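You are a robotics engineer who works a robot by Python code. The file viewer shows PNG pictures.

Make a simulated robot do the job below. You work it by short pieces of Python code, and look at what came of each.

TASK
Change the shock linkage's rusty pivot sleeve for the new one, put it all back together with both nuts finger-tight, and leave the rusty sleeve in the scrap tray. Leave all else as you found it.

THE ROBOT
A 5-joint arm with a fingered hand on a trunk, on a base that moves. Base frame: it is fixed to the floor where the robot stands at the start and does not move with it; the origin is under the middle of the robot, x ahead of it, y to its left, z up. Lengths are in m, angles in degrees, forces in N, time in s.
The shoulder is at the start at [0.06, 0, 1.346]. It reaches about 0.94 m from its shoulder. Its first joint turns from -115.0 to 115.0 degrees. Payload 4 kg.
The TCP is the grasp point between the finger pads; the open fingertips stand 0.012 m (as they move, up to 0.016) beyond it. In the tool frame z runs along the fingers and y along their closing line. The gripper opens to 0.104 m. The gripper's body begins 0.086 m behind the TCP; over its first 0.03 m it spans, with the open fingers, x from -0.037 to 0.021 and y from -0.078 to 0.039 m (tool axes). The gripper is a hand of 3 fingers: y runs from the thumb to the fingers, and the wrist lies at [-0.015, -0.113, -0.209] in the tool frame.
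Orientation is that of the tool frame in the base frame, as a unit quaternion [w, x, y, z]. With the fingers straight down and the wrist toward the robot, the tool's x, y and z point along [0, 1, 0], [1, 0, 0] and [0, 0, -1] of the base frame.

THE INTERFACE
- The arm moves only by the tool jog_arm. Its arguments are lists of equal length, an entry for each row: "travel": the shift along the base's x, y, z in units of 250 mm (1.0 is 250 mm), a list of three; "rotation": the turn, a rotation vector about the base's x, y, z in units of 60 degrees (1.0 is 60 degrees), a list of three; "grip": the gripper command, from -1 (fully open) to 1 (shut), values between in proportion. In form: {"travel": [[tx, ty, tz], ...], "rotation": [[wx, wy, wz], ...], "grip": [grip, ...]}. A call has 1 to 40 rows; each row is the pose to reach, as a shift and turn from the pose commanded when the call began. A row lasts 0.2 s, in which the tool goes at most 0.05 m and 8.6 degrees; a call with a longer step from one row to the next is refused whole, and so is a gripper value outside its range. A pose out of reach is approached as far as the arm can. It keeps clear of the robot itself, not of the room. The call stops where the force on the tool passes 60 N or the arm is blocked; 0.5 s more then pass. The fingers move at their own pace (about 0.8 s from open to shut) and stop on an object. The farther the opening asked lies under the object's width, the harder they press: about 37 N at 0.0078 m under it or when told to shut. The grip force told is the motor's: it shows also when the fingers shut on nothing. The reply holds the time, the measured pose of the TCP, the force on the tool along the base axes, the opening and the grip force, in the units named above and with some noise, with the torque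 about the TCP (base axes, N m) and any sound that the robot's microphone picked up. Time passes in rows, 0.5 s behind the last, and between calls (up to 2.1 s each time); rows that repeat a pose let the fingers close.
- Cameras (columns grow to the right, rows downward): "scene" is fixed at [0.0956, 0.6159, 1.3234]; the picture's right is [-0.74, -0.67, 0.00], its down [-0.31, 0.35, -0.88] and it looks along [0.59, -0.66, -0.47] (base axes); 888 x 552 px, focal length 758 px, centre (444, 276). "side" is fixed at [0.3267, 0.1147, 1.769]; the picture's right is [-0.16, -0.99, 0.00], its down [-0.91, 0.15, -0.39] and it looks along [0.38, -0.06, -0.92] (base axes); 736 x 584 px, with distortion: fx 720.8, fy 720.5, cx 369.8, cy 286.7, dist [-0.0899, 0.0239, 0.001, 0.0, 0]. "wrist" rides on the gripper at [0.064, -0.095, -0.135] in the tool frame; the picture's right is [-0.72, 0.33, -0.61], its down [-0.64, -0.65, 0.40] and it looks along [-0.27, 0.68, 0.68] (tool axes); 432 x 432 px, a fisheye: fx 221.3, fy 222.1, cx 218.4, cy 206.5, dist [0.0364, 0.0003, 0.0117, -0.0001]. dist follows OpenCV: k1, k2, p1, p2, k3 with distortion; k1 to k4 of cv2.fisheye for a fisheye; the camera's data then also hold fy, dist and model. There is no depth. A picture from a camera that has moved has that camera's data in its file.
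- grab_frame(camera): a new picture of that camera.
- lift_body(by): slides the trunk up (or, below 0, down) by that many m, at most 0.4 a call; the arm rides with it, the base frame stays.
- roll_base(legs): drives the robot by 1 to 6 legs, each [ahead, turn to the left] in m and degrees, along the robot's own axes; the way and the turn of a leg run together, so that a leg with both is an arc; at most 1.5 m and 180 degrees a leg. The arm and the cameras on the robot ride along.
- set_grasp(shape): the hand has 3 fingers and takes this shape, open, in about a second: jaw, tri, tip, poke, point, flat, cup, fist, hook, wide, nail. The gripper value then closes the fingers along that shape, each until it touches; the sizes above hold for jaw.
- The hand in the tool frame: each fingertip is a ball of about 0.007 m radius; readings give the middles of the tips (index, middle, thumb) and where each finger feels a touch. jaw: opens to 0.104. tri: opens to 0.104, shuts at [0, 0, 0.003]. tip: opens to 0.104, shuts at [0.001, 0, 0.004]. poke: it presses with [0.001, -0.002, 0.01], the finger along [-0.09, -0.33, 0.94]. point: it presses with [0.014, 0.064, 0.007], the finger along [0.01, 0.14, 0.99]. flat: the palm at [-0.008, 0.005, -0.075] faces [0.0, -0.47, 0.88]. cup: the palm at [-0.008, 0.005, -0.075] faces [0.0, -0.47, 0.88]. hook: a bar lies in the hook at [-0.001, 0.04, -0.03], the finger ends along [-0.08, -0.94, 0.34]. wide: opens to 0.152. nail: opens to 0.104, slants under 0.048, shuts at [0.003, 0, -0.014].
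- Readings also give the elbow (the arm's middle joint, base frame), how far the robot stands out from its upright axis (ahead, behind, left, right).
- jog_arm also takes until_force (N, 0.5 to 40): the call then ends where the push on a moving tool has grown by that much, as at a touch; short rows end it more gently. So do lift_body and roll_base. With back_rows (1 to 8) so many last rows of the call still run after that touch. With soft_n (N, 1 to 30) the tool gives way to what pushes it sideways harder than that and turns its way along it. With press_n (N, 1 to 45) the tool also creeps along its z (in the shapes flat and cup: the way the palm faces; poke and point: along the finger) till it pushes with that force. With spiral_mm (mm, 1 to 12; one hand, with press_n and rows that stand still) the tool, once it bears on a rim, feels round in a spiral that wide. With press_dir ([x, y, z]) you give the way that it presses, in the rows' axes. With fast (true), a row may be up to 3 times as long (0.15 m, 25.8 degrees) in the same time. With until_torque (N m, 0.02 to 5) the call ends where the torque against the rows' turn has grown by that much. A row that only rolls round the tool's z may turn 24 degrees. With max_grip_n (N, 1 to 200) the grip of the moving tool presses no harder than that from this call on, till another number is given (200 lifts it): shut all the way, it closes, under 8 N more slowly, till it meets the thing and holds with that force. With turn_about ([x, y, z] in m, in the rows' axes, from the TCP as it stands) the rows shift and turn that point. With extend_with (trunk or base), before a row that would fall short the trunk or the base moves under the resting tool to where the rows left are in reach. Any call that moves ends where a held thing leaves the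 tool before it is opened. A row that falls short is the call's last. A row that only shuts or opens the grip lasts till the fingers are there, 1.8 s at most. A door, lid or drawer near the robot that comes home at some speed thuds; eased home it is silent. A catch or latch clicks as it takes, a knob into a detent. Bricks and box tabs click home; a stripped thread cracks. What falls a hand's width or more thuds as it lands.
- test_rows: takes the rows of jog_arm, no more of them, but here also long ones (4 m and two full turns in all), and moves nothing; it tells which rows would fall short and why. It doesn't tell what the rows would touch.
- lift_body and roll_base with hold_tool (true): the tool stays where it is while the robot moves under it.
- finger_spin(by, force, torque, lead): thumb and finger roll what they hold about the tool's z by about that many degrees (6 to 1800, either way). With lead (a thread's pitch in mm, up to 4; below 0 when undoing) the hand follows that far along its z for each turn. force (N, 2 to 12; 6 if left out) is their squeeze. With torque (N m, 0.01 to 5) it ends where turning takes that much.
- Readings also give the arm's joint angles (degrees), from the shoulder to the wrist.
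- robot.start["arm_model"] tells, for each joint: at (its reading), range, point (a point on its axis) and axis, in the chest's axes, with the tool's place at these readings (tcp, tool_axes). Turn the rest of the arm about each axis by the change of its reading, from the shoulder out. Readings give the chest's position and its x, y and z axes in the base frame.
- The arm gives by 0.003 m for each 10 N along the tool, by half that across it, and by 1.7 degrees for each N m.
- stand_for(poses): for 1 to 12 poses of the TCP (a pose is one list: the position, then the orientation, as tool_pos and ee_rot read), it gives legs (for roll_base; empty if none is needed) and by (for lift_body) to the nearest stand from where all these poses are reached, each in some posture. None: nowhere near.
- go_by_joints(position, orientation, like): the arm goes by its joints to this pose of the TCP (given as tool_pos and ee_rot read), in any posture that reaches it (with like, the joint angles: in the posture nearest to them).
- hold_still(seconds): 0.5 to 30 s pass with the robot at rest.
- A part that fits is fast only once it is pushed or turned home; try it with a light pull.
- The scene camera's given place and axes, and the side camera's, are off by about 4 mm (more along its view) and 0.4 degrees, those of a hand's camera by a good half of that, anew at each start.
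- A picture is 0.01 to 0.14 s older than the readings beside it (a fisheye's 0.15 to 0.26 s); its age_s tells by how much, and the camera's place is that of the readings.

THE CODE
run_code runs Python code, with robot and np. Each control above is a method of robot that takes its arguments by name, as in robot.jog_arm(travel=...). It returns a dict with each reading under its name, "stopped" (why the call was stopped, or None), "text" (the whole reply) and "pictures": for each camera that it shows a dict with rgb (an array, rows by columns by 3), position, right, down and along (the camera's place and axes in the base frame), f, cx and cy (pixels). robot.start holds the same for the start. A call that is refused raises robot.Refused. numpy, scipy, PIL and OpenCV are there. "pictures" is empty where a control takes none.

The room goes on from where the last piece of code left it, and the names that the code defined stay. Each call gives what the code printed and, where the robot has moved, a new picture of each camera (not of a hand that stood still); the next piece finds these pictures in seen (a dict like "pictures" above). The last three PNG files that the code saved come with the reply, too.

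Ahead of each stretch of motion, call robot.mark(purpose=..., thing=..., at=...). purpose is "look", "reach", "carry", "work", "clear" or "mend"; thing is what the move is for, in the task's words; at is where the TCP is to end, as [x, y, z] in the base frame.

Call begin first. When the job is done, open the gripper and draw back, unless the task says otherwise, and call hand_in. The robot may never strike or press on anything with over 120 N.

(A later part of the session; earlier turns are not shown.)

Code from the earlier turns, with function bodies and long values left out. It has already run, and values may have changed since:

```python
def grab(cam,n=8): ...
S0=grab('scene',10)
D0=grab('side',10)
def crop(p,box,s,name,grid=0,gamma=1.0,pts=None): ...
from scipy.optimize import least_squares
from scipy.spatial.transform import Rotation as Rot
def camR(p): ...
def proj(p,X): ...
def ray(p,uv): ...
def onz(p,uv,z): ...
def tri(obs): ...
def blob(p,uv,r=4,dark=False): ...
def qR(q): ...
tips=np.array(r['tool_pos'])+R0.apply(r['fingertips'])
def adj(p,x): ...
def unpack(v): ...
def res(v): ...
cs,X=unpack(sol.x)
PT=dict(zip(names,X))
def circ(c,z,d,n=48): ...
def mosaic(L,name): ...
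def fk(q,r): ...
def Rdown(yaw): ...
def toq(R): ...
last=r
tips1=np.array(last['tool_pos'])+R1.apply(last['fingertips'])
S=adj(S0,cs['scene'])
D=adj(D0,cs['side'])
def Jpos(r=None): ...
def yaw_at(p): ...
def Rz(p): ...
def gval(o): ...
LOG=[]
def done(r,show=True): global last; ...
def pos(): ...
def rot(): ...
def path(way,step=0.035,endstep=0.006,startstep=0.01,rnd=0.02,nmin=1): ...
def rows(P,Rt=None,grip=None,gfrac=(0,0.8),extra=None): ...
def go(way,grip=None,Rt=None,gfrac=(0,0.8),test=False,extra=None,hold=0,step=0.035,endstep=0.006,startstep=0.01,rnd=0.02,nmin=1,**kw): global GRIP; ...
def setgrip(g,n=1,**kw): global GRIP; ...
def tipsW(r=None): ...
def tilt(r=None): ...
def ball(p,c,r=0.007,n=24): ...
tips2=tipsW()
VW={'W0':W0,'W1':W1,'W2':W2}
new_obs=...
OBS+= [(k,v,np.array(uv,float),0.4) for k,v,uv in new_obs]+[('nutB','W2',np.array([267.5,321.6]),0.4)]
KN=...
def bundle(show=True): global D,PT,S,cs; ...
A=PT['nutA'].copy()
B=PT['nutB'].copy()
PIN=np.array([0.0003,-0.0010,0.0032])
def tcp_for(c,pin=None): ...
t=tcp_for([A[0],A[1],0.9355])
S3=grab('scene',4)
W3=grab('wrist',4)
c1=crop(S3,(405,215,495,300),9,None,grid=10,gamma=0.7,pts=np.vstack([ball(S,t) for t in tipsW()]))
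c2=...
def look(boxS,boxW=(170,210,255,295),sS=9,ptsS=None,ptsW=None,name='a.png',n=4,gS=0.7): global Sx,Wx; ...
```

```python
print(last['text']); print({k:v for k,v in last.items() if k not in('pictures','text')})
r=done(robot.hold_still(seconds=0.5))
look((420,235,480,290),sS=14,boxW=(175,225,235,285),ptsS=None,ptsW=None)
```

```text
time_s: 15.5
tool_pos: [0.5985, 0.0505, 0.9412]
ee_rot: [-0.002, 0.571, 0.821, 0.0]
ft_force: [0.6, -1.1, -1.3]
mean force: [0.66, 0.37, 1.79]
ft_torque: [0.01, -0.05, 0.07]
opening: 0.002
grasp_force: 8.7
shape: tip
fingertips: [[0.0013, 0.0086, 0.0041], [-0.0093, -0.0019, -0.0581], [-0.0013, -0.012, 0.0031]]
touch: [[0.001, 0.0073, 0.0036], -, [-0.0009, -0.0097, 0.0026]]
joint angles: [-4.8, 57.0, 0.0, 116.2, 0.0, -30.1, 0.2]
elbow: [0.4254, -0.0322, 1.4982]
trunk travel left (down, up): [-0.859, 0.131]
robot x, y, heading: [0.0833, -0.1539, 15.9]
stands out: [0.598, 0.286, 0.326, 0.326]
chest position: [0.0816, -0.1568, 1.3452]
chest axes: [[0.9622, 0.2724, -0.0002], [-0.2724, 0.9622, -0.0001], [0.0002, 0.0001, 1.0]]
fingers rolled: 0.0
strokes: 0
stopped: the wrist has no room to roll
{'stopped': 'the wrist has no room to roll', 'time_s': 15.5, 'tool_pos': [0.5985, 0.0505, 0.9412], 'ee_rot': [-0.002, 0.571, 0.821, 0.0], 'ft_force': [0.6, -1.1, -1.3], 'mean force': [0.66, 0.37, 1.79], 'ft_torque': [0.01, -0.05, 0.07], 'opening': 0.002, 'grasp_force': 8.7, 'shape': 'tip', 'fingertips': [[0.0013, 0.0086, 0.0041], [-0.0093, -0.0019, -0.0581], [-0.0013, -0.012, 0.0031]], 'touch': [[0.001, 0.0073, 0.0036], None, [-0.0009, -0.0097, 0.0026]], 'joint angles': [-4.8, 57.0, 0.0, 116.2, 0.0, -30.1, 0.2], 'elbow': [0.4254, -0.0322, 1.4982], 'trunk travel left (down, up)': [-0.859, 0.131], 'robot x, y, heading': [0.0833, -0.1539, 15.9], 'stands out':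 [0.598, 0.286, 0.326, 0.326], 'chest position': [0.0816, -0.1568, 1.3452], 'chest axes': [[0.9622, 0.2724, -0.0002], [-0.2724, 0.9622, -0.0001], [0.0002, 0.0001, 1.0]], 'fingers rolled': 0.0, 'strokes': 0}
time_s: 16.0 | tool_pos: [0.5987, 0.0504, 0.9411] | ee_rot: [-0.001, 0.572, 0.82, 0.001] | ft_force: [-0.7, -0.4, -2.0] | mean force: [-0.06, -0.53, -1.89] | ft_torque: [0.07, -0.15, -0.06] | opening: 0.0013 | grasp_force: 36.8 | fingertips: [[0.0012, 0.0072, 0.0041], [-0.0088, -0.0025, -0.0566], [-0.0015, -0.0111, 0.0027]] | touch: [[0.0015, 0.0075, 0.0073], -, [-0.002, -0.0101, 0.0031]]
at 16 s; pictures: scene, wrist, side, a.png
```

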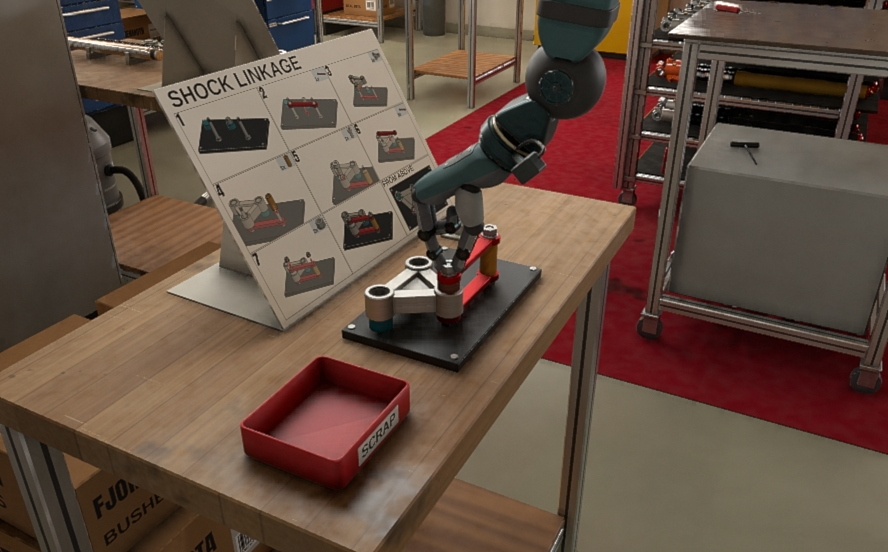

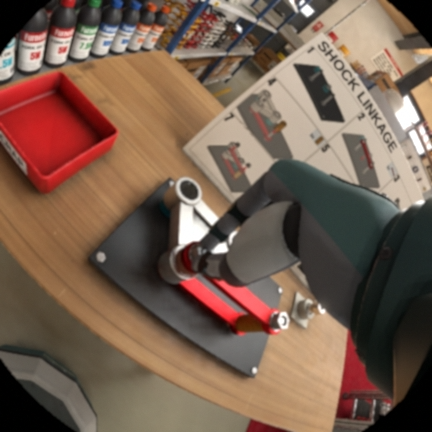

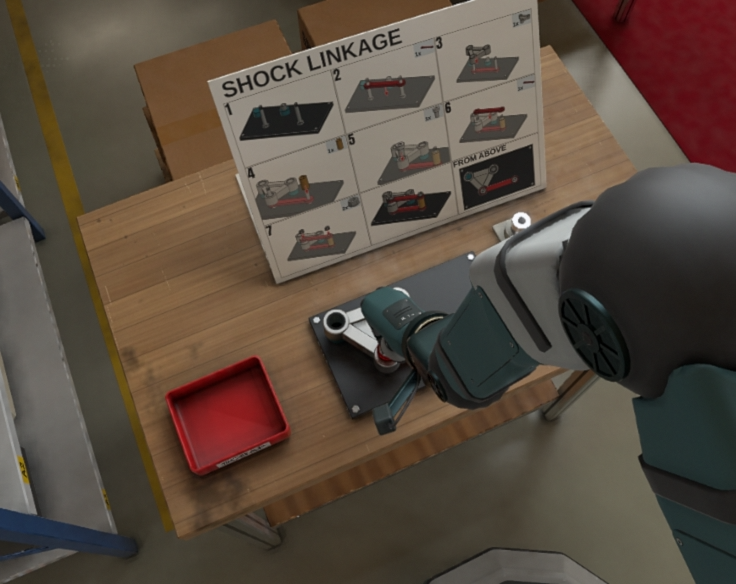

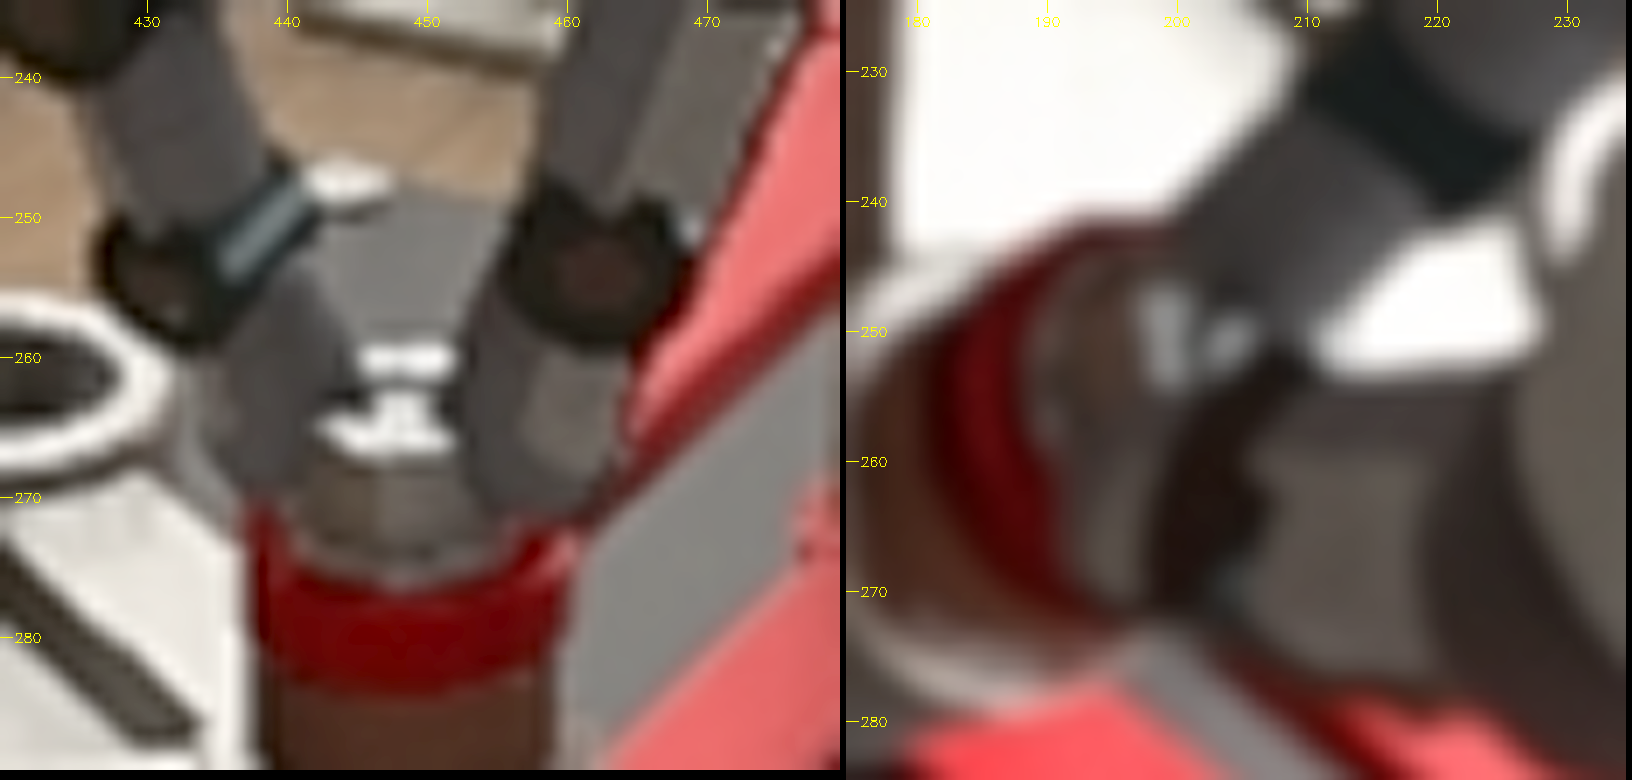

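```python
robot.mark(purpose='mend',thing='left nut (grip it anew, lower and gently)',at=[0.599,0.0485,0.9385])
GRIP=1.0
setgrip(gval(0.030))
t=np.array([0.5992,0.0486,0.9385])
go([t],step=0.003,hold=1)
setgrip(1.0,max_grip_n=4)
r=done(robot.hold_still(seconds=0.5))
print(tipsW())
look((420,235,480,290),sS=14,boxW=(175,225,235,285))
```

```text
time_s: 17.4 | tool_pos: [0.6007, 0.0493, 0.9428] | ee_rot: [-0.002, 0.571, 0.821, 0.0] | ft_force: [0.4, 0.2, 0.2] | mean force: [0.06, -0.16, -0.71] | ft_torque: [-0.03, -0.02, 0.02] | opening: 0.033 | grasp_force: 0.1 | fingertips: [[-0.0003, 0.0218, 0.0042], [-0.0075, -0.0028, -0.0497], [0.0006, -0.0231, 0.0031]] | joints allow a turn about the tool's z of: [0.0, 0.0]
time_s: 18.2 | tool_pos: [0.5967, 0.0487, 0.9398] | ee_rot: [-0.002, 0.572, 0.82, 0.0] | ft_force: [-0.4, 0.7, 0.7] | ft_torque: [-0.05, 0.03, 0.02] | opening: 0.033 | grasp_force: 0.1 | fingertips: [[-0.0003, 0.0218, 0.0042], [-0.0085, -0.0045, -0.0484], [0.0006, -0.0231, 0.0031]] | joints allow a turn about the tool's z of: [0.0, 0.0]
time_s: 19.7 | tool_pos: [0.5977, 0.0481, 0.9417] | ee_rot: [0.002, 0.569, 0.822, 0.0] | ft_force: [3.5, 1.0, 1.5] | mean force: [0.46, 0.49, 2.12] | ft_torque: [-0.11, 0.2, 0.02] | opening: 0.008 | grasp_force: 4.2 | fingertips: [[0.0009, 0.0122, 0.0052], [-0.0081, -0.0042, -0.0467], [0.0003, -0.0148, 0.003]] | touch: [[-0.0001, 0.0106, 0.008], -, -] | joints allow a turn about the tool's z of: [0.0, 0.0]
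time_s: 20.2 | tool_pos: [0.5982, 0.0486, 0.9417] | ee_rot: [0.002, 0.569, 0.822, 0.001] | ft_force: [3.7, 1.5, 1.9] | mean force: [2.26, 2.81, 6.79] | ft_torque: [-0.1, 0.2, 0.0] | opening: 0.0078 | grasp_force: 3.8 | fingertips: [[0.0013, 0.0102, 0.0049], [-0.0085, -0.003, -0.0522], [-0.0005, -0.0123, 0.0022]] | touch: [[0.0014, 0.0088, 0.0054], -, [-0.0003, -0.0084, 0.0019]]
[[0.6073 0.0534 0.9368]
 [0.5982 0.0396 0.9939]
 [0.5869 0.0438 0.9395]]
at 20 s; pictures: scene, wrist, side, a.png
```

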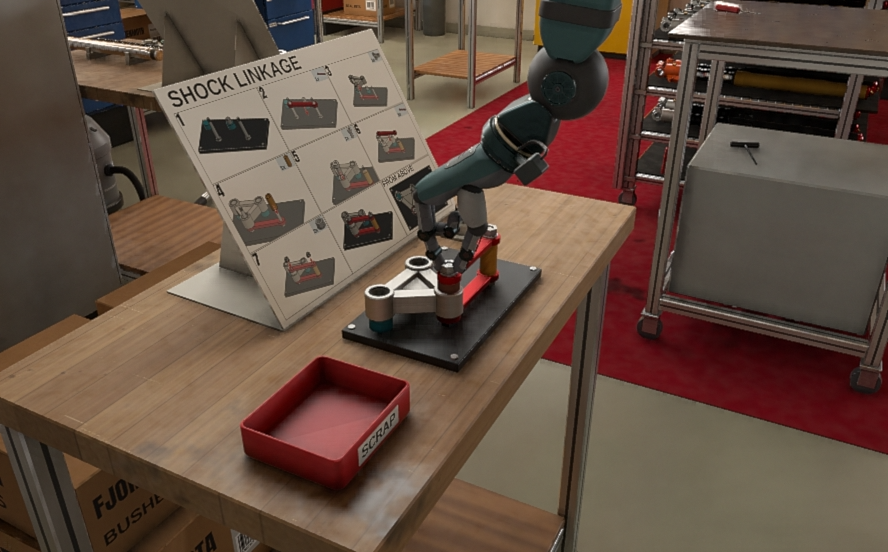

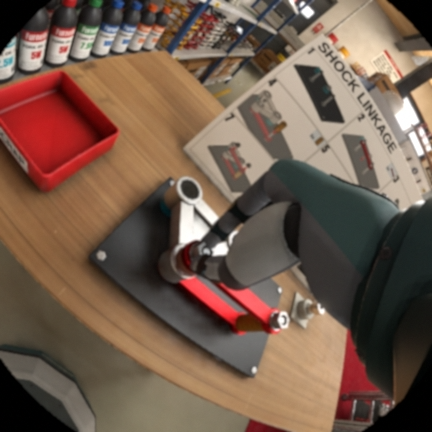

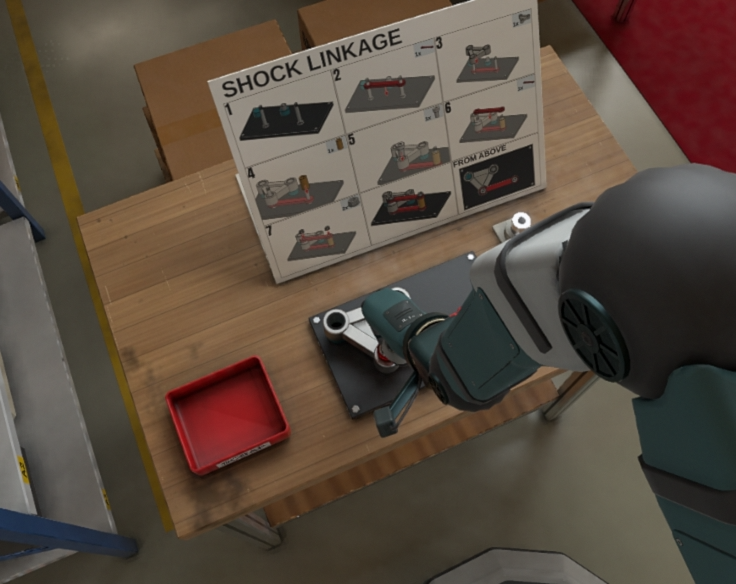

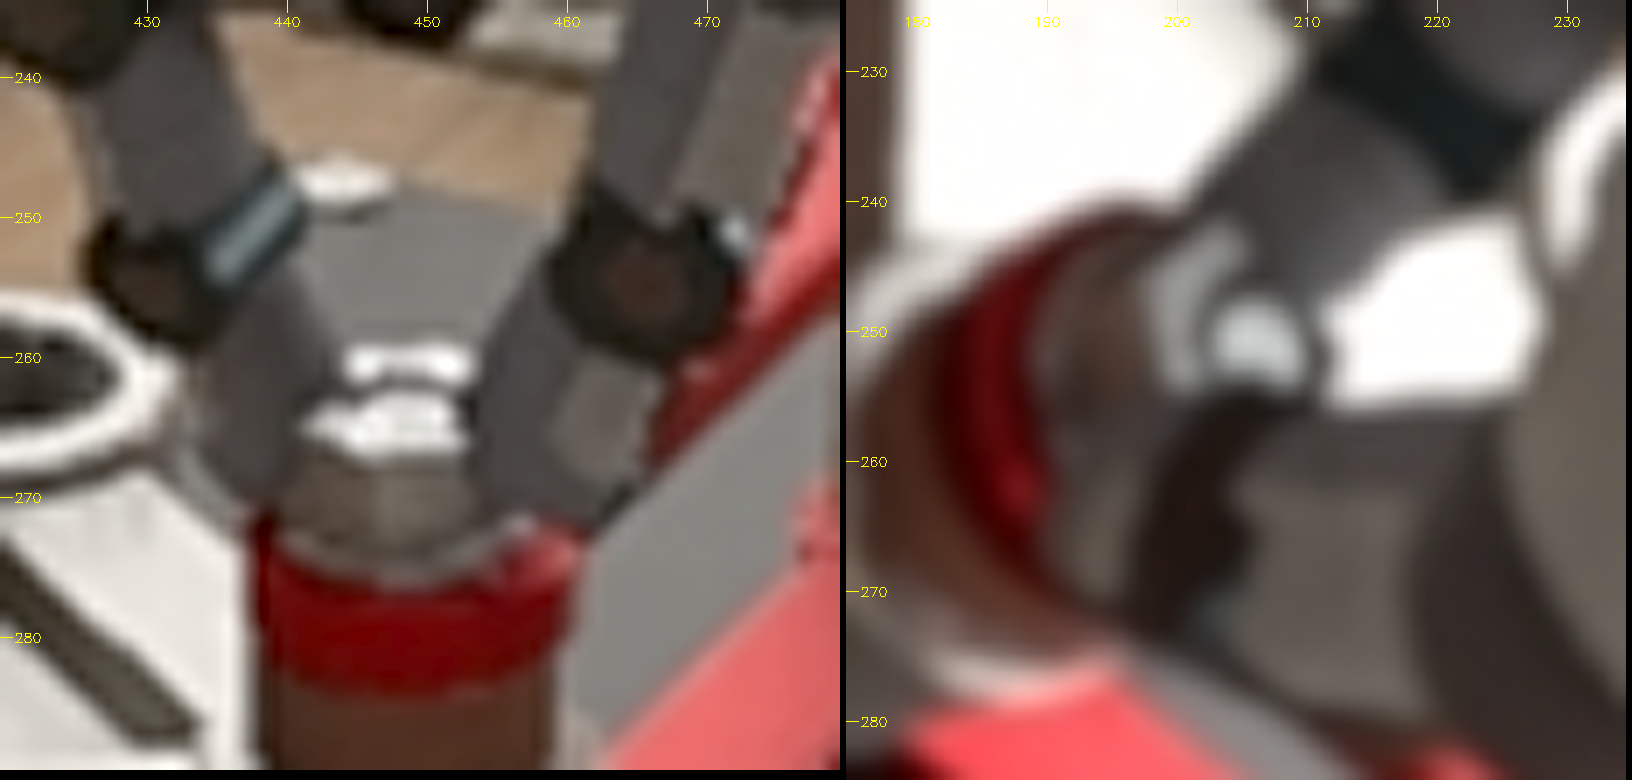

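```python
setgrip(gval(0.030))
r=done(robot.hold_still(seconds=0.7))
print(last['joint angles'],tipsW())
look((420,235,480,290),sS=14,boxW=(175,225,235,285),ptsS=np.vstack([circ(A,A[2],0.0185,24),tipsW()]),ptsW=np.vstack([circ(A,A[2],0.0185,12),A,tipsW()]))
```

```text
time_s: 22.3 | tool_pos: [0.5983, 0.0487, 0.9416] | ee_rot: [0.002, 0.569, 0.822, 0.001] | ft_force: [0.1, 0.3, -0.3] | mean force: [0.57, 0.34, -0.06] | ft_torque: [0.02, -0.01, 0.01] | opening: 0.031 | grasp_force: 0.1 | fingertips: [[-0.0008, 0.0229, 0.0032], [-0.0088, -0.0046, -0.0485], [-0.0007, -0.0228, 0.0021]] | joints allow a turn about the tool's z of: [0.0, 0.0]
time_s: 23.0 | tool_pos: [0.5983, 0.0487, 0.9416] | ee_rot: [0.002, 0.569, 0.822, 0.001] | ft_force: [0.4, -0.1, -0.5] | mean force: [0.1, -0.08, -0.01] | ft_torque: [0.0, -0.02, 0.01] | opening: 0.0281 | grasp_force: 0.1 | fingertips: [[-0.0008, 0.0229, 0.0032], [-0.0092, -0.0047, -0.0472], [0.0005, -0.0224, 0.0028]]
[-4.7, 57.1, 0.0, 116.5, 0.0, -30.8, -0.1] [[0.62   0.056  0.9385]
 [0.5969 0.0385 0.9888]
 [0.5772 0.0413 0.9387]]
at 23 s; pictures: scene, wrist, side, a.png
```

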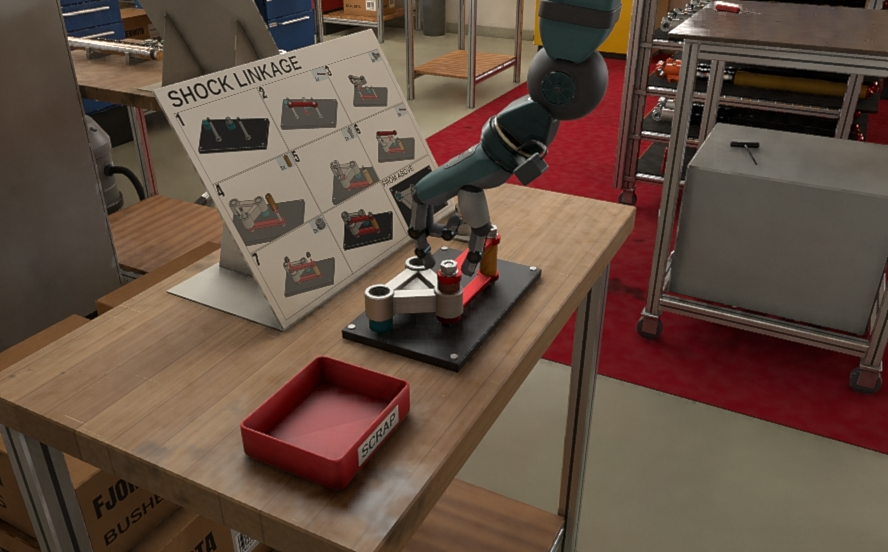

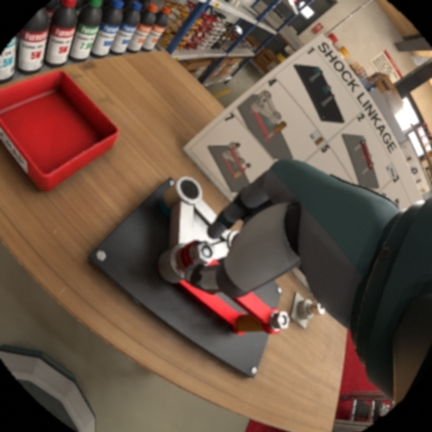

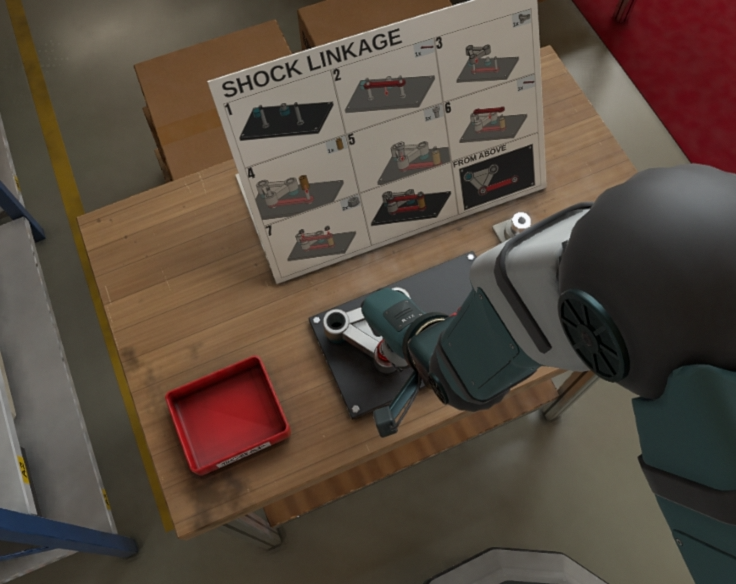

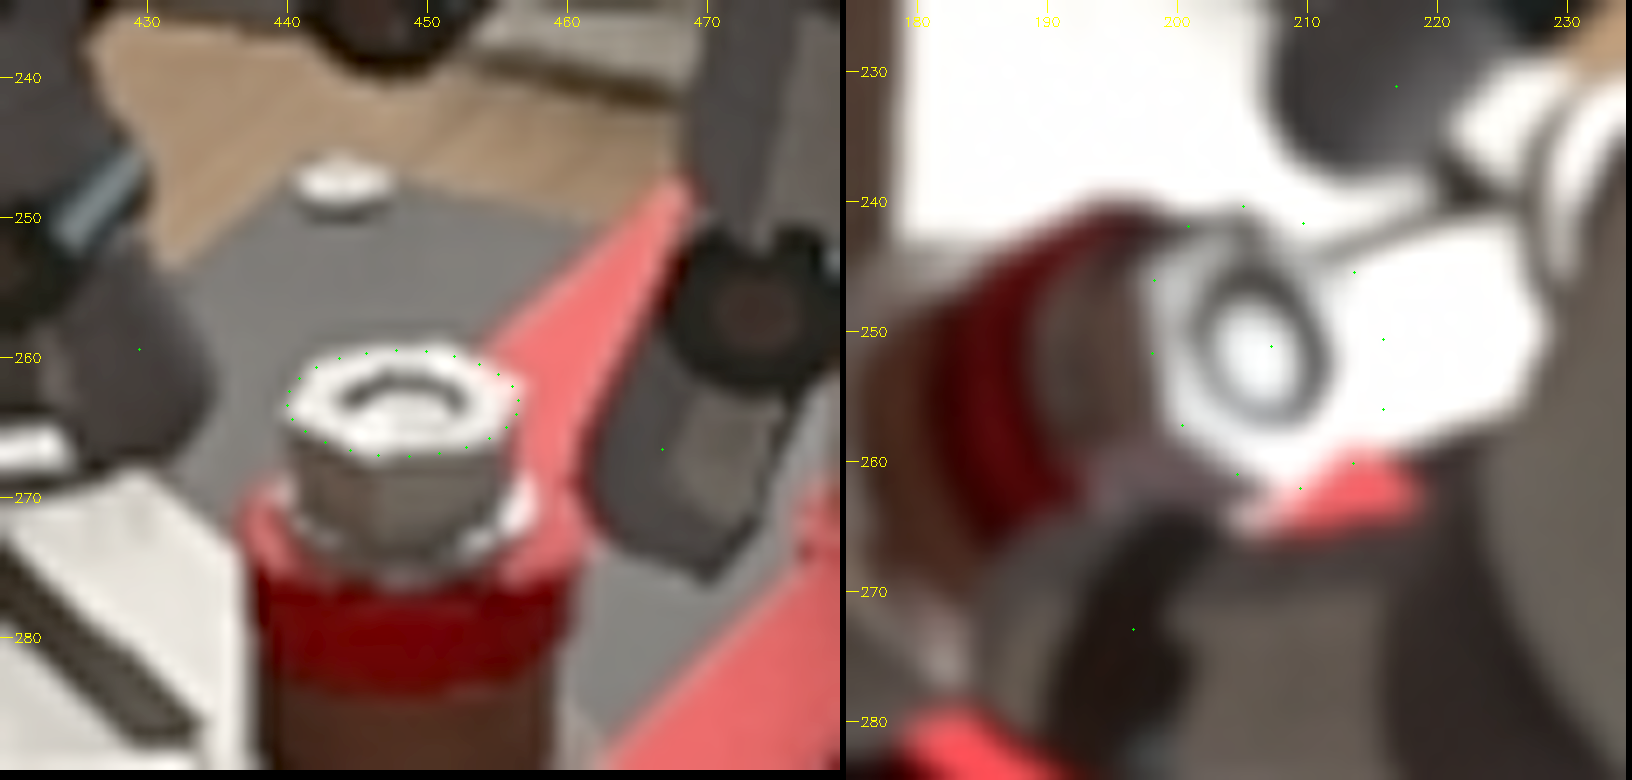

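```python
t=np.array([0.5990,0.0486,0.9380])
go([t],step=0.002,hold=2)
robot.mark(purpose='work',thing='left nut (undo it)',at=[0.599,0.049,0.948])
r=done(robot.finger_spin(by=-180,force=4))
print(last['joint angles'],tipsW())
look((420,235,480,290),sS=14,boxW=(175,225,235,285),ptsS=np.vstack([circ(A,A[2],0.0185,24),tipsW()]),ptsW=np.vstack([circ(A,A[2],0.0185,12),A,tipsW()]))
```

```text
time_s: 23.9 | tool_pos: [0.5989, 0.0486, 0.934] | ee_rot: [0.0, 0.569, 0.822, -0.001] | ft_force: [0.2, -0.2, 1.1] | mean force: [0.05, -0.06, 0.25] | ft_torque: [0.0, 0.02, 0.01] | opening: 0.0281 | grasp_force: 0.1 | fingertips: [[-0.0008, 0.0229, 0.0032], [-0.0092, -0.0047, -0.0472], [0.0005, -0.0224, 0.0028]] | joints allow a turn about the tool's z of: [0.0, 0.0]
time_s: 30.9 | tool_pos: [0.5989, 0.0508, 0.9383] | ee_rot: [0.0, 0.569, 0.822, 0.001] | ft_force: [-0.8, 5.5, 13.1] | mean force: [0.43, -1.05, 12.11] | ft_torque: [0.17, -0.2, 0.0] | opening: 0.0052 | grasp_force: 0.1 | fingertips: [[0.0054, 0.0106, 0.0048], [-0.0085, -0.0039, -0.0457], [-0.0068, -0.017, 0.0044]] | fingers rolled: -86.0 | strokes: 2 | stopped: it turns too hard, or the strokes slip, at about 0.18 N m
[-4.8, 57.6, 0.0, 115.8, 0.0, -30.6, 0.0] [[0.6069 0.0596 0.9335]
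 [0.5982 0.0414 0.984 ]
 [0.5854 0.0385 0.9339]]
at 31 s; pictures: scene, wrist, side, a.png
```

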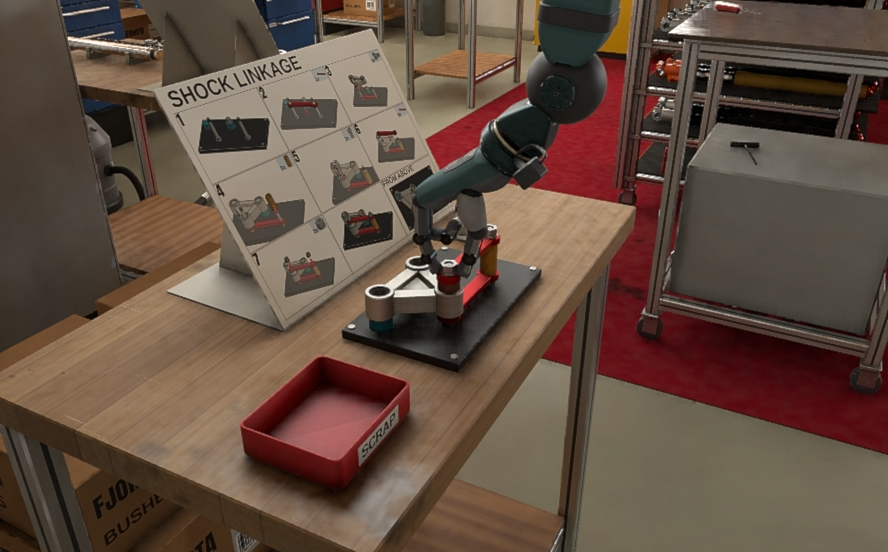

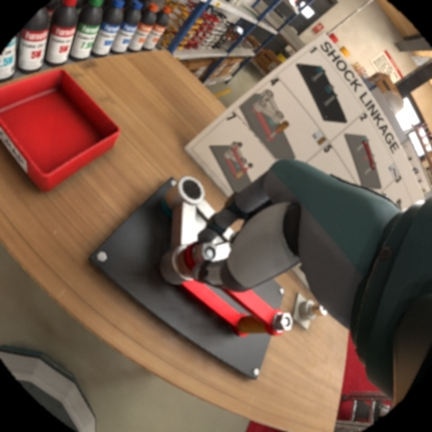

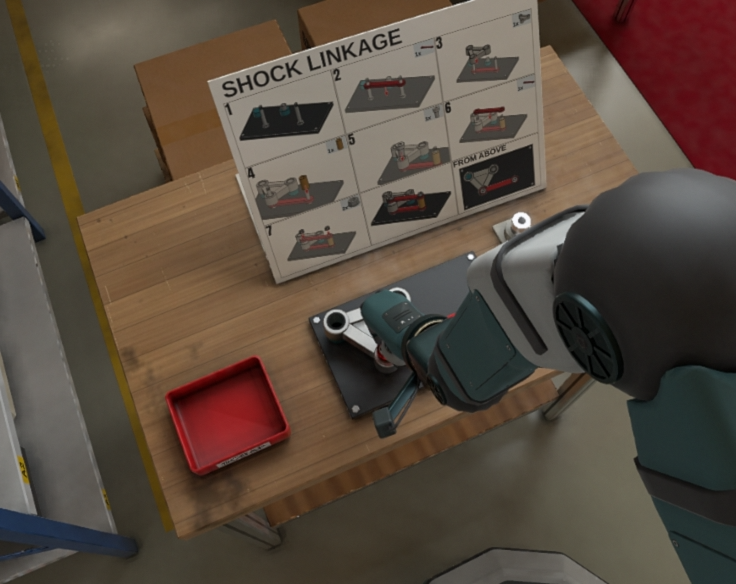

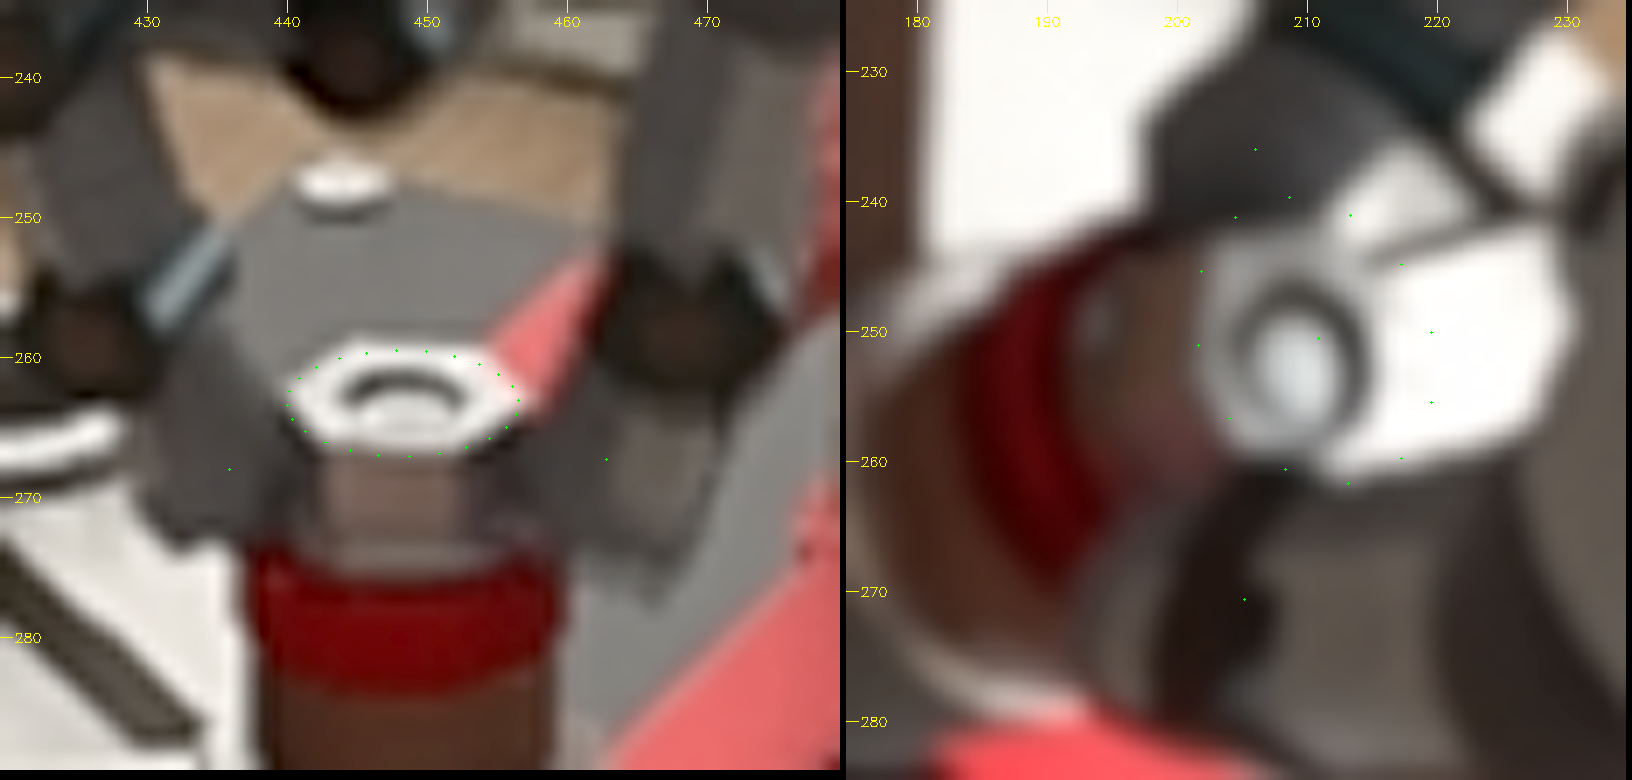

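```python
CP=np.array([0.5989,0.0486,0.9341]); CR=qR(LOG[-2]['ee_rot'])
def pos(): return CP.copy()
def rot(): return CR
def mpos(): return np.array(last['tool_pos'],float)
def sync():
    global CP,CR
    CP=mpos(); CR=qR(last['ee_rot'])
def go(way,grip=None,Rt=None,gfrac=(0,0.8),test=False,extra=None,hold=0,step=0.035,endstep=0.006,startstep=0.01,rnd=0.02,nmin=1,**kw):
    global GRIP,CP,CR
    P=path(way,step,endstep,startstep,rnd,nmin); a=rows(P,Rt,grip,gfrac,extra)
    for k in a: a[k]=a[k]+[a[k][-1]]*hold
    if test: print(len(P),robot.test_rows(**a)['text']); return
    r=robot.jog_arm(**a,**kw); GRIP=a['grip'][-1]
    done(r)
    if r['stopped'] or 'press_n' in kw or 'soft_n' in kw: sync()
    else:
        CP=P[-1].copy(); CR=Rot.from_rotvec(np.radians(np.array(a['rotation'][-1])*60))*CR
        print('   err mm',np.round((mpos()-CP)*1000,1),'tilt',np.round(tilt(),2))
    return r
GRIP=gval(0.026)
robot.mark(purpose='mend',thing='left nut (lift the tips off the link)',at=[0.599,0.0486,0.940])
go([[0.5989,0.0486,0.9402]],step=0.003,hold=2)
robot.mark(purpose='work',thing='left nut (undo it)',at=[0.599,0.049,0.948])
r=done(robot.finger_spin(by=-180,force=4))
print(last['joint angles'],tipsW())
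def lookA(c=None,z=None):
    c=A if c is None else c; z=c[2] if z is None else z
    u,v=proj(S,[c[0],c[1],z])[0]
    look((int(u)-28,int(v)-28,int(u)+32,int(v)+27),sS=14,boxW=(175,225,235,285),ptsS=np.vstack([circ(c,z,0.0185,24),tipsW()]),ptsW=np.vstack([circ(c,z,0.0185,12),[c[0],c[1],z],tipsW()]))
lookA()
```

```text
time_s: 32.2 | tool_pos: [0.5995, 0.0481, 0.9397] | ee_rot: [-0.001, 0.568, 0.823, -0.002] | ft_force: [0.0, 1.1, -0.3] | mean force: [-0.25, -0.15, 0.12] | ft_torque: [-0.02, 0.05, 0.01] | opening: 0.0266 | grasp_force: 0.0 | fingertips: [[0.0003, 0.0207, 0.0039], [-0.0077, -0.0041, -0.0471], [-0.0003, -0.0223, 0.003]] | joints allow a turn about the tool's z of: [0.0, 0.0]
   err mm [ 0.6 -0.5 -0.5] tilt [ 0.25 -0.04 -0.23]
time_s: 47.0 | tool_pos: [0.5994, 0.0485, 0.94] | ee_rot: [0.0, 0.568, 0.823, -0.002] | ft_force: [-0.2, 0.0, -0.4] | mean force: [0.35, 0.1, 0.45] | ft_torque: [0.01, 0.02, 0.05] | opening: 0.0226 | grasp_force: 0.1 | fingertips: [[-0.0001, 0.016, 0.0037], [-0.0084, -0.0033, -0.0471], [0.0003, -0.0215, 0.0034]] | fingers rolled: -174.0 | strokes: 6 | stopped: it turns too hard, or the strokes slip, at about 0.03 N m
[-4.8, 57.3, 0.0, 115.9, 0.0, -30.0, -0.1] [[0.6144 0.0541 0.9362]
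 [0.5994 0.0396 0.9871]
 [0.5792 0.0411 0.9367]]
at 47 s; pictures: scene, wrist, side, a.png
```

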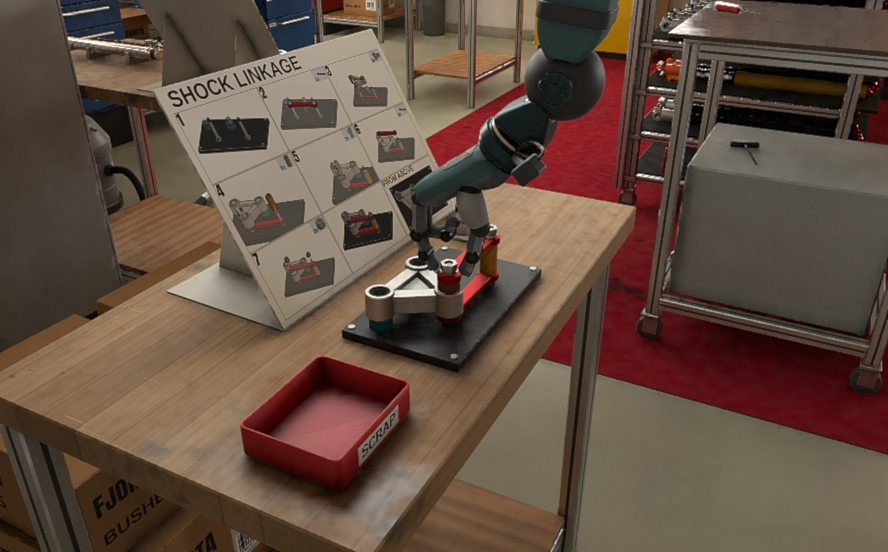

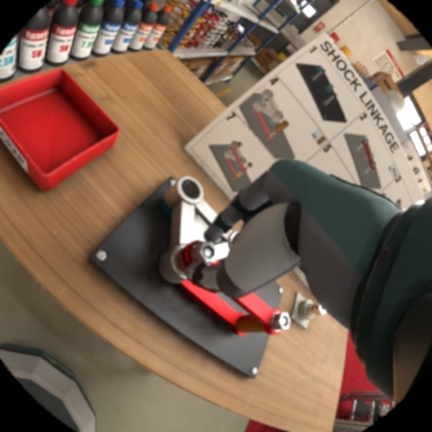

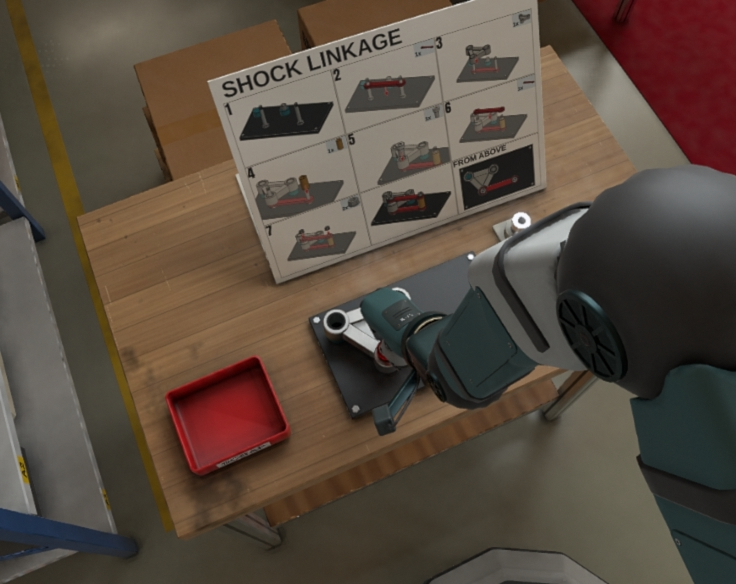

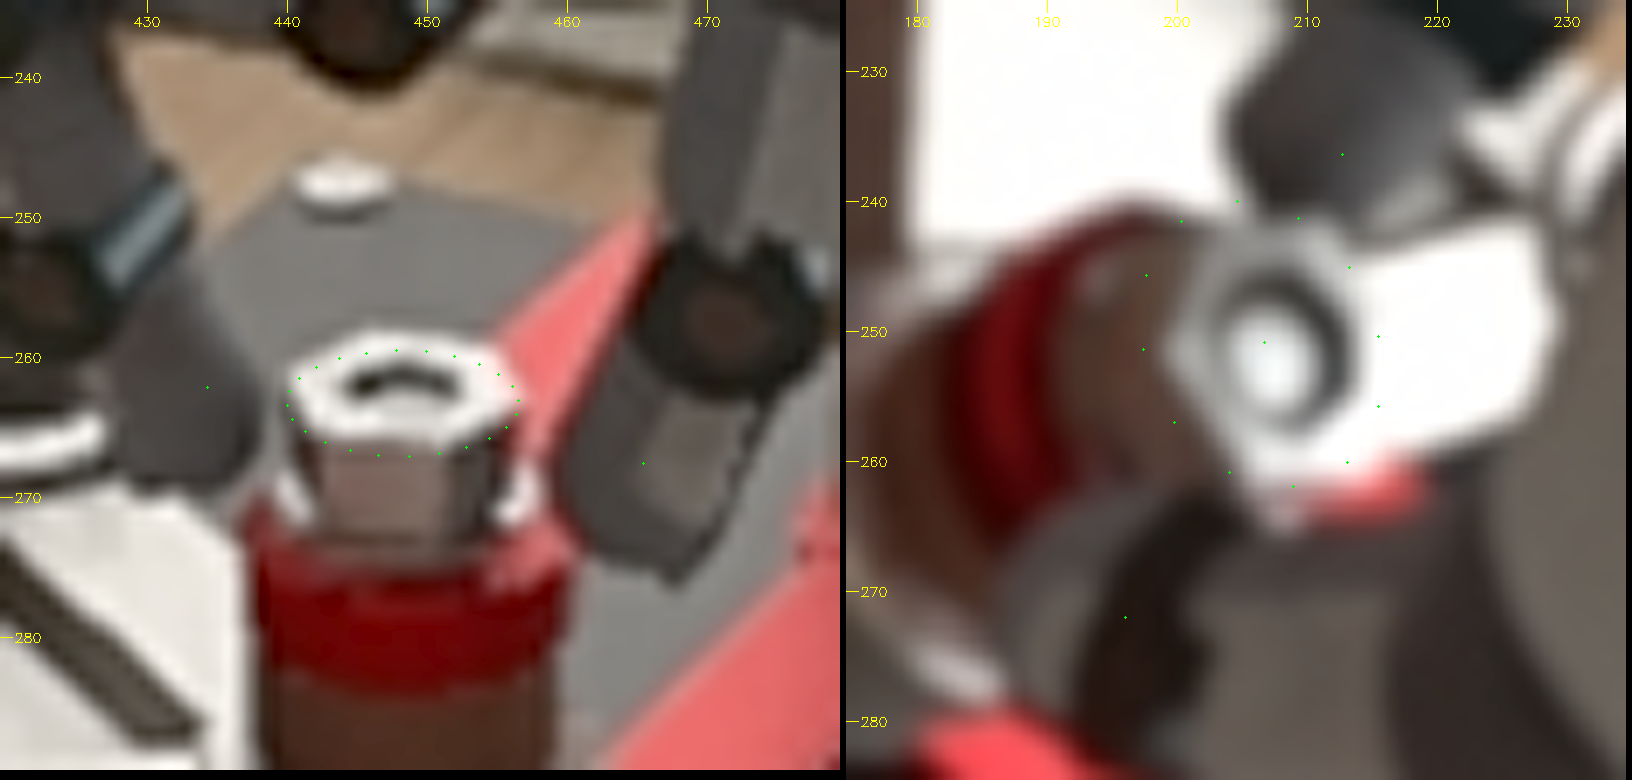

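```python
def topz(c,p=None,z0=None):
    p=p or Sx; g=p['fl'].min(2)
    u,v=proj(S,[c[0],c[1],z0 or c[2]])[0]; u0=int(round(u)); v0=int(round(v))
    print(np.arange(v0-14,v0+9)); print(np.round(g[v0-14:v0+9,u0-1:u0+2].mean(1)).astype(int))
    print('px/mm',(proj(S,[c[0],c[1],c[2]+.001])-proj(S,c))[0])
topz(A,S0); topz(A)
r=done(robot.finger_spin(by=-720,force=4,lead=-1.4))
print(last['joint angles'],tipsW())
lookA(); topz(A)
```

```text
[249 250 251 252 253 254 255 256 257 258 259 260 261 262 263 264 265 266 267 268 269 270 271]
[ 76  81  83  85  87  87  88  89  87  87 145 225 139  81 185 228 231 231 147  61  46  47  48]
px/mm [ 0.0041 -0.7954]
[249 250 251 252 253 254 255 256 257 258 259 260 261 262 263 264 265 266 267 268 269 270 271]
[ 76  81  85  87  88  88  88  87  82 117 215 162  54  58 152 185 188 106  65  66  62  61  62]
px/mm [ 0.0041 -0.7954]
time_s: 49.8 | tool_pos: [0.5992, 0.0501, 0.9414] | ee_rot: [0.0, 0.568, 0.823, -0.002] | ft_force: [1.3, 0.2, 1.5] | mean force: [1.1, 0.16, 0.98] | ft_torque: [0.01, 0.01, 0.03] | opening: 0.0106 | grasp_force: 4.2 | fingertips: [[0.0016, 0.0107, 0.004], [-0.0101, -0.0025, -0.0549], [0.0003, -0.0141, 0.0022]] | touch: [[0.001, 0.0086, 0.0071], -, [-0.0001, -0.0109, 0.0021]] | fingers rolled: 0.0 | strokes: 0 | stopped: the wrist has no room to roll
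[-4.8, 57.3, 0.0, 115.9, 0.0, -29.9, -0.1] [[0.6086 0.0554 0.9374]
 [0.6006 0.04   0.9963]
 [0.5859 0.0454 0.9392]]
[249 250 251 252 253 254 255 256 257 258 259 260 261 262 263 264 265 266 267 268 269 270 271]
[ 76  81  84  86  88  87  89  87  83 117 216 162  56  57 150 185 190  94  53  57  52  53  57]
px/mm [ 0.0041 -0.7954]
at 50 s; pictures: scene, wrist, side, a.png
```

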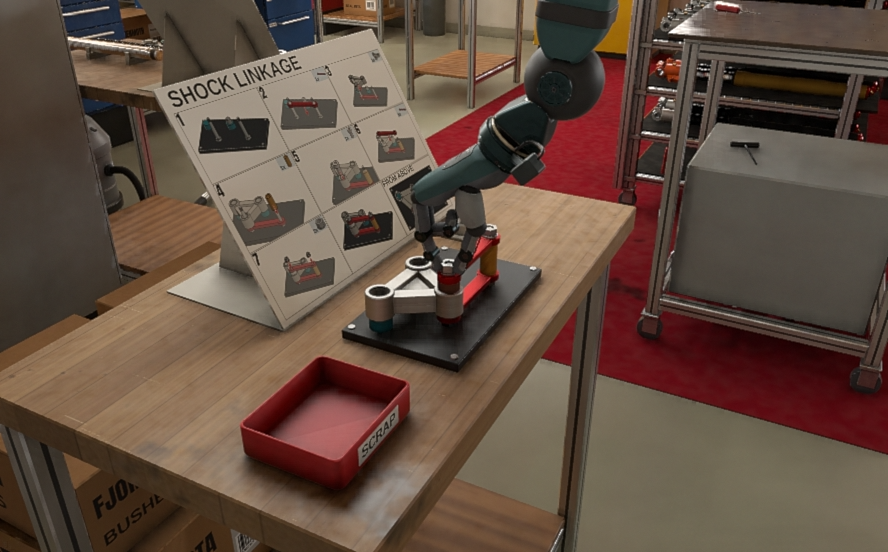

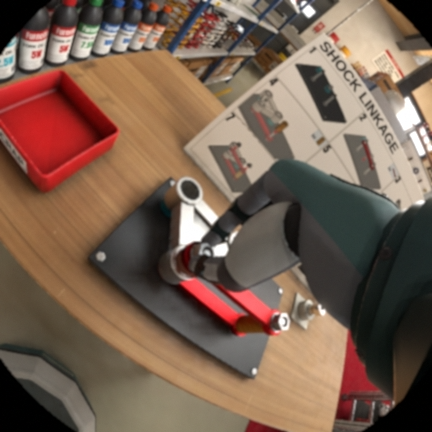

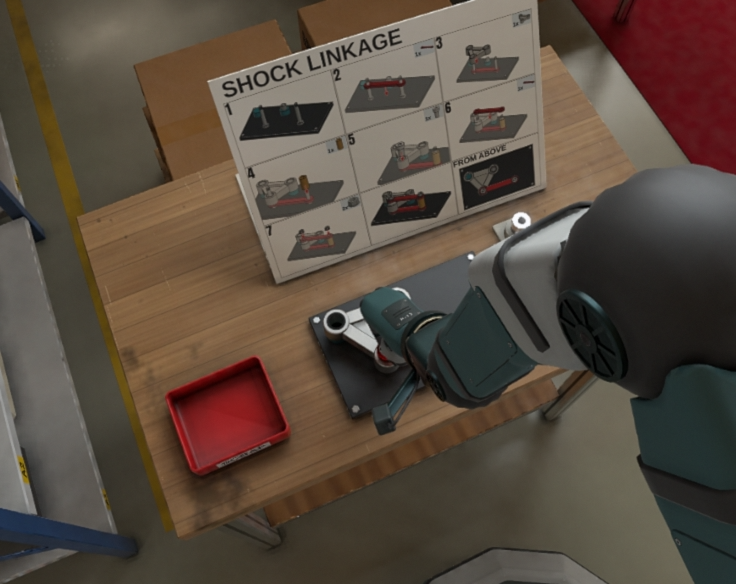

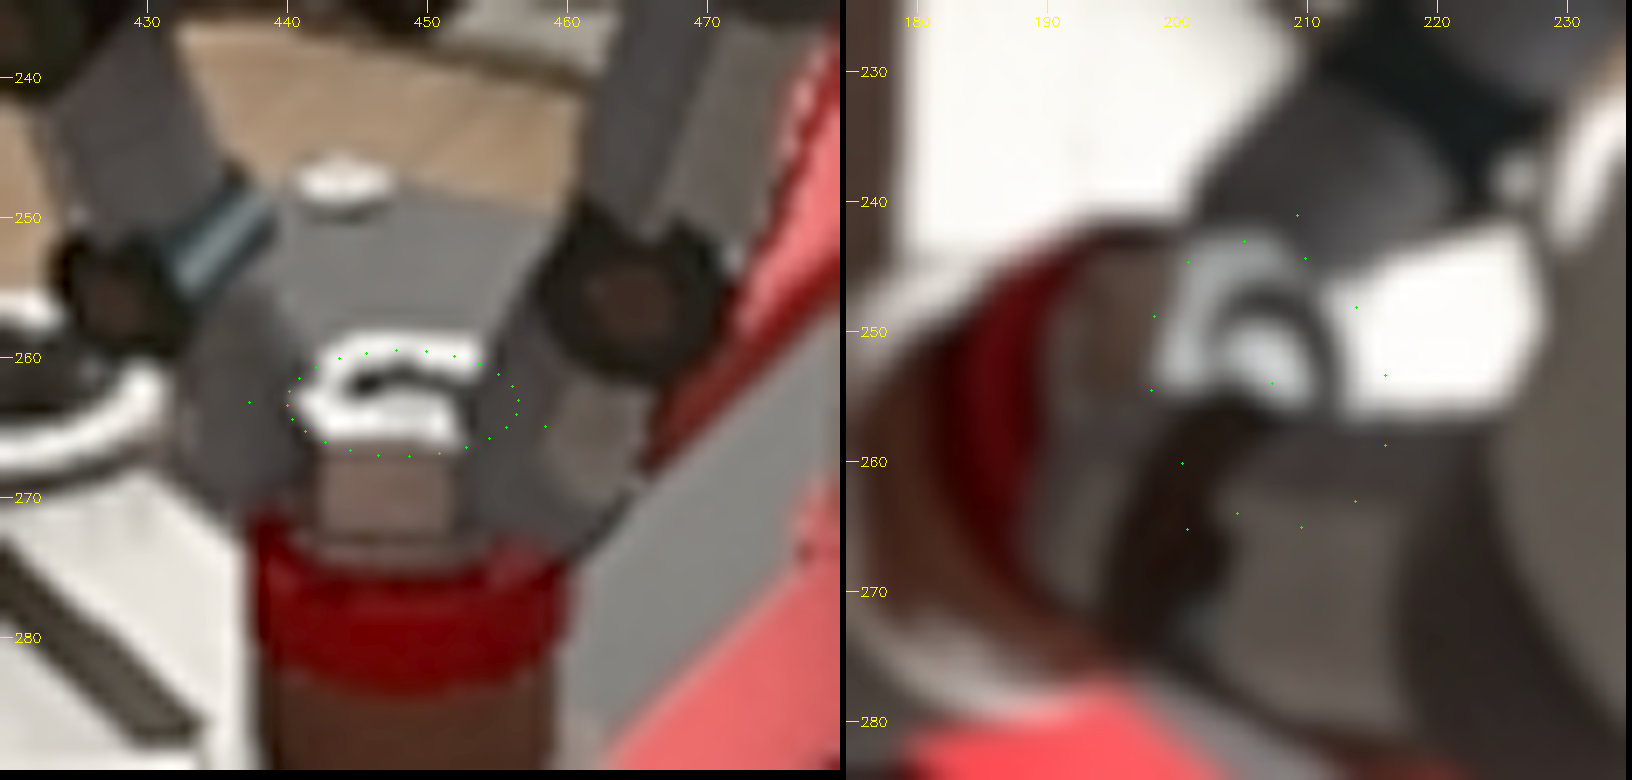

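```python
GRIP=gval(0.026)
go([CP+[0,0,0.0002]],step=0.003,hold=3)
if np.linalg.norm(mpos()-CP)>0.0012:
    sync(); go([[0.5989,0.0486,0.9404]],step=0.003,hold=2)
r=done(robot.finger_spin(by=-360,force=4))
lookA(); topz(A)
```

```text
time_s: 51.7 | tool_pos: [0.5989, 0.0501, 0.9411] | ee_rot: [0.0, 0.568, 0.823, -0.002] | ft_force: [0.0, -0.1, 1.1] | mean force: [-0.3, 0.04, 0.03] | ft_torque: [0.01, 0.01, 0.0] | opening: 0.0272 | grasp_force: 0.0 | fingertips: [[0.0004, 0.0202, 0.0039], [-0.0086, -0.0041, -0.0482], [0.0006, -0.0214, 0.0018]] | joints allow a turn about the tool's z of: [0.0, 0.0]
   err mm [0.  1.5 0.7] tilt [ 0.19 -0.13  0.01]
time_s: 52.5 | tool_pos: [0.5997, 0.0486, 0.9394] | ee_rot: [0.0, 0.568, 0.823, -0.002] | ft_force: [0.2, 0.4, 0.4] | mean force: [0.5, 0.02, 0.09] | ft_torque: [0.0, 0.01, -0.01] | opening: 0.0272 | grasp_force: 0.1 | fingertips: [[0.0004, 0.0202, 0.0039], [-0.0091, -0.0039, -0.0463], [0.0006, -0.0214, 0.0018]] | joints allow a turn about the tool's z of: [0.0, 0.0]
   err mm [ 0.8  0.  -1. ] tilt [ 0.19 -0.13 -0.18]
time_s: 79.2 | tool_pos: [0.6, 0.0491, 0.9397] | ee_rot: [0.0, 0.569, 0.822, -0.002] | ft_force: [0.9, 0.4, 0.9] | mean force: [-0.01, 0.1, 0.63] | ft_torque: [-0.02, -0.01, -0.01] | opening: 0.0177 | grasp_force: 0.0 | fingertips: [[0.0004, 0.0176, 0.0045], [-0.0084, -0.0041, -0.048], [0.001, -0.0204, 0.0036]] | fingers rolled: -360.0 | strokes: 12
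[249 250 251 252 253 254 255 256 257 258 259 260 261 262 263 264 265 266 267 268 269 270 271]
[ 76  82  85  86  88  88  84 108 206 226 103  27  28  68 152 144  70  48  51  50  52  53  51]
px/mm [ 0.0041 -0.7954]
at 79 s; pictures: scene, wrist, side, a.png
```

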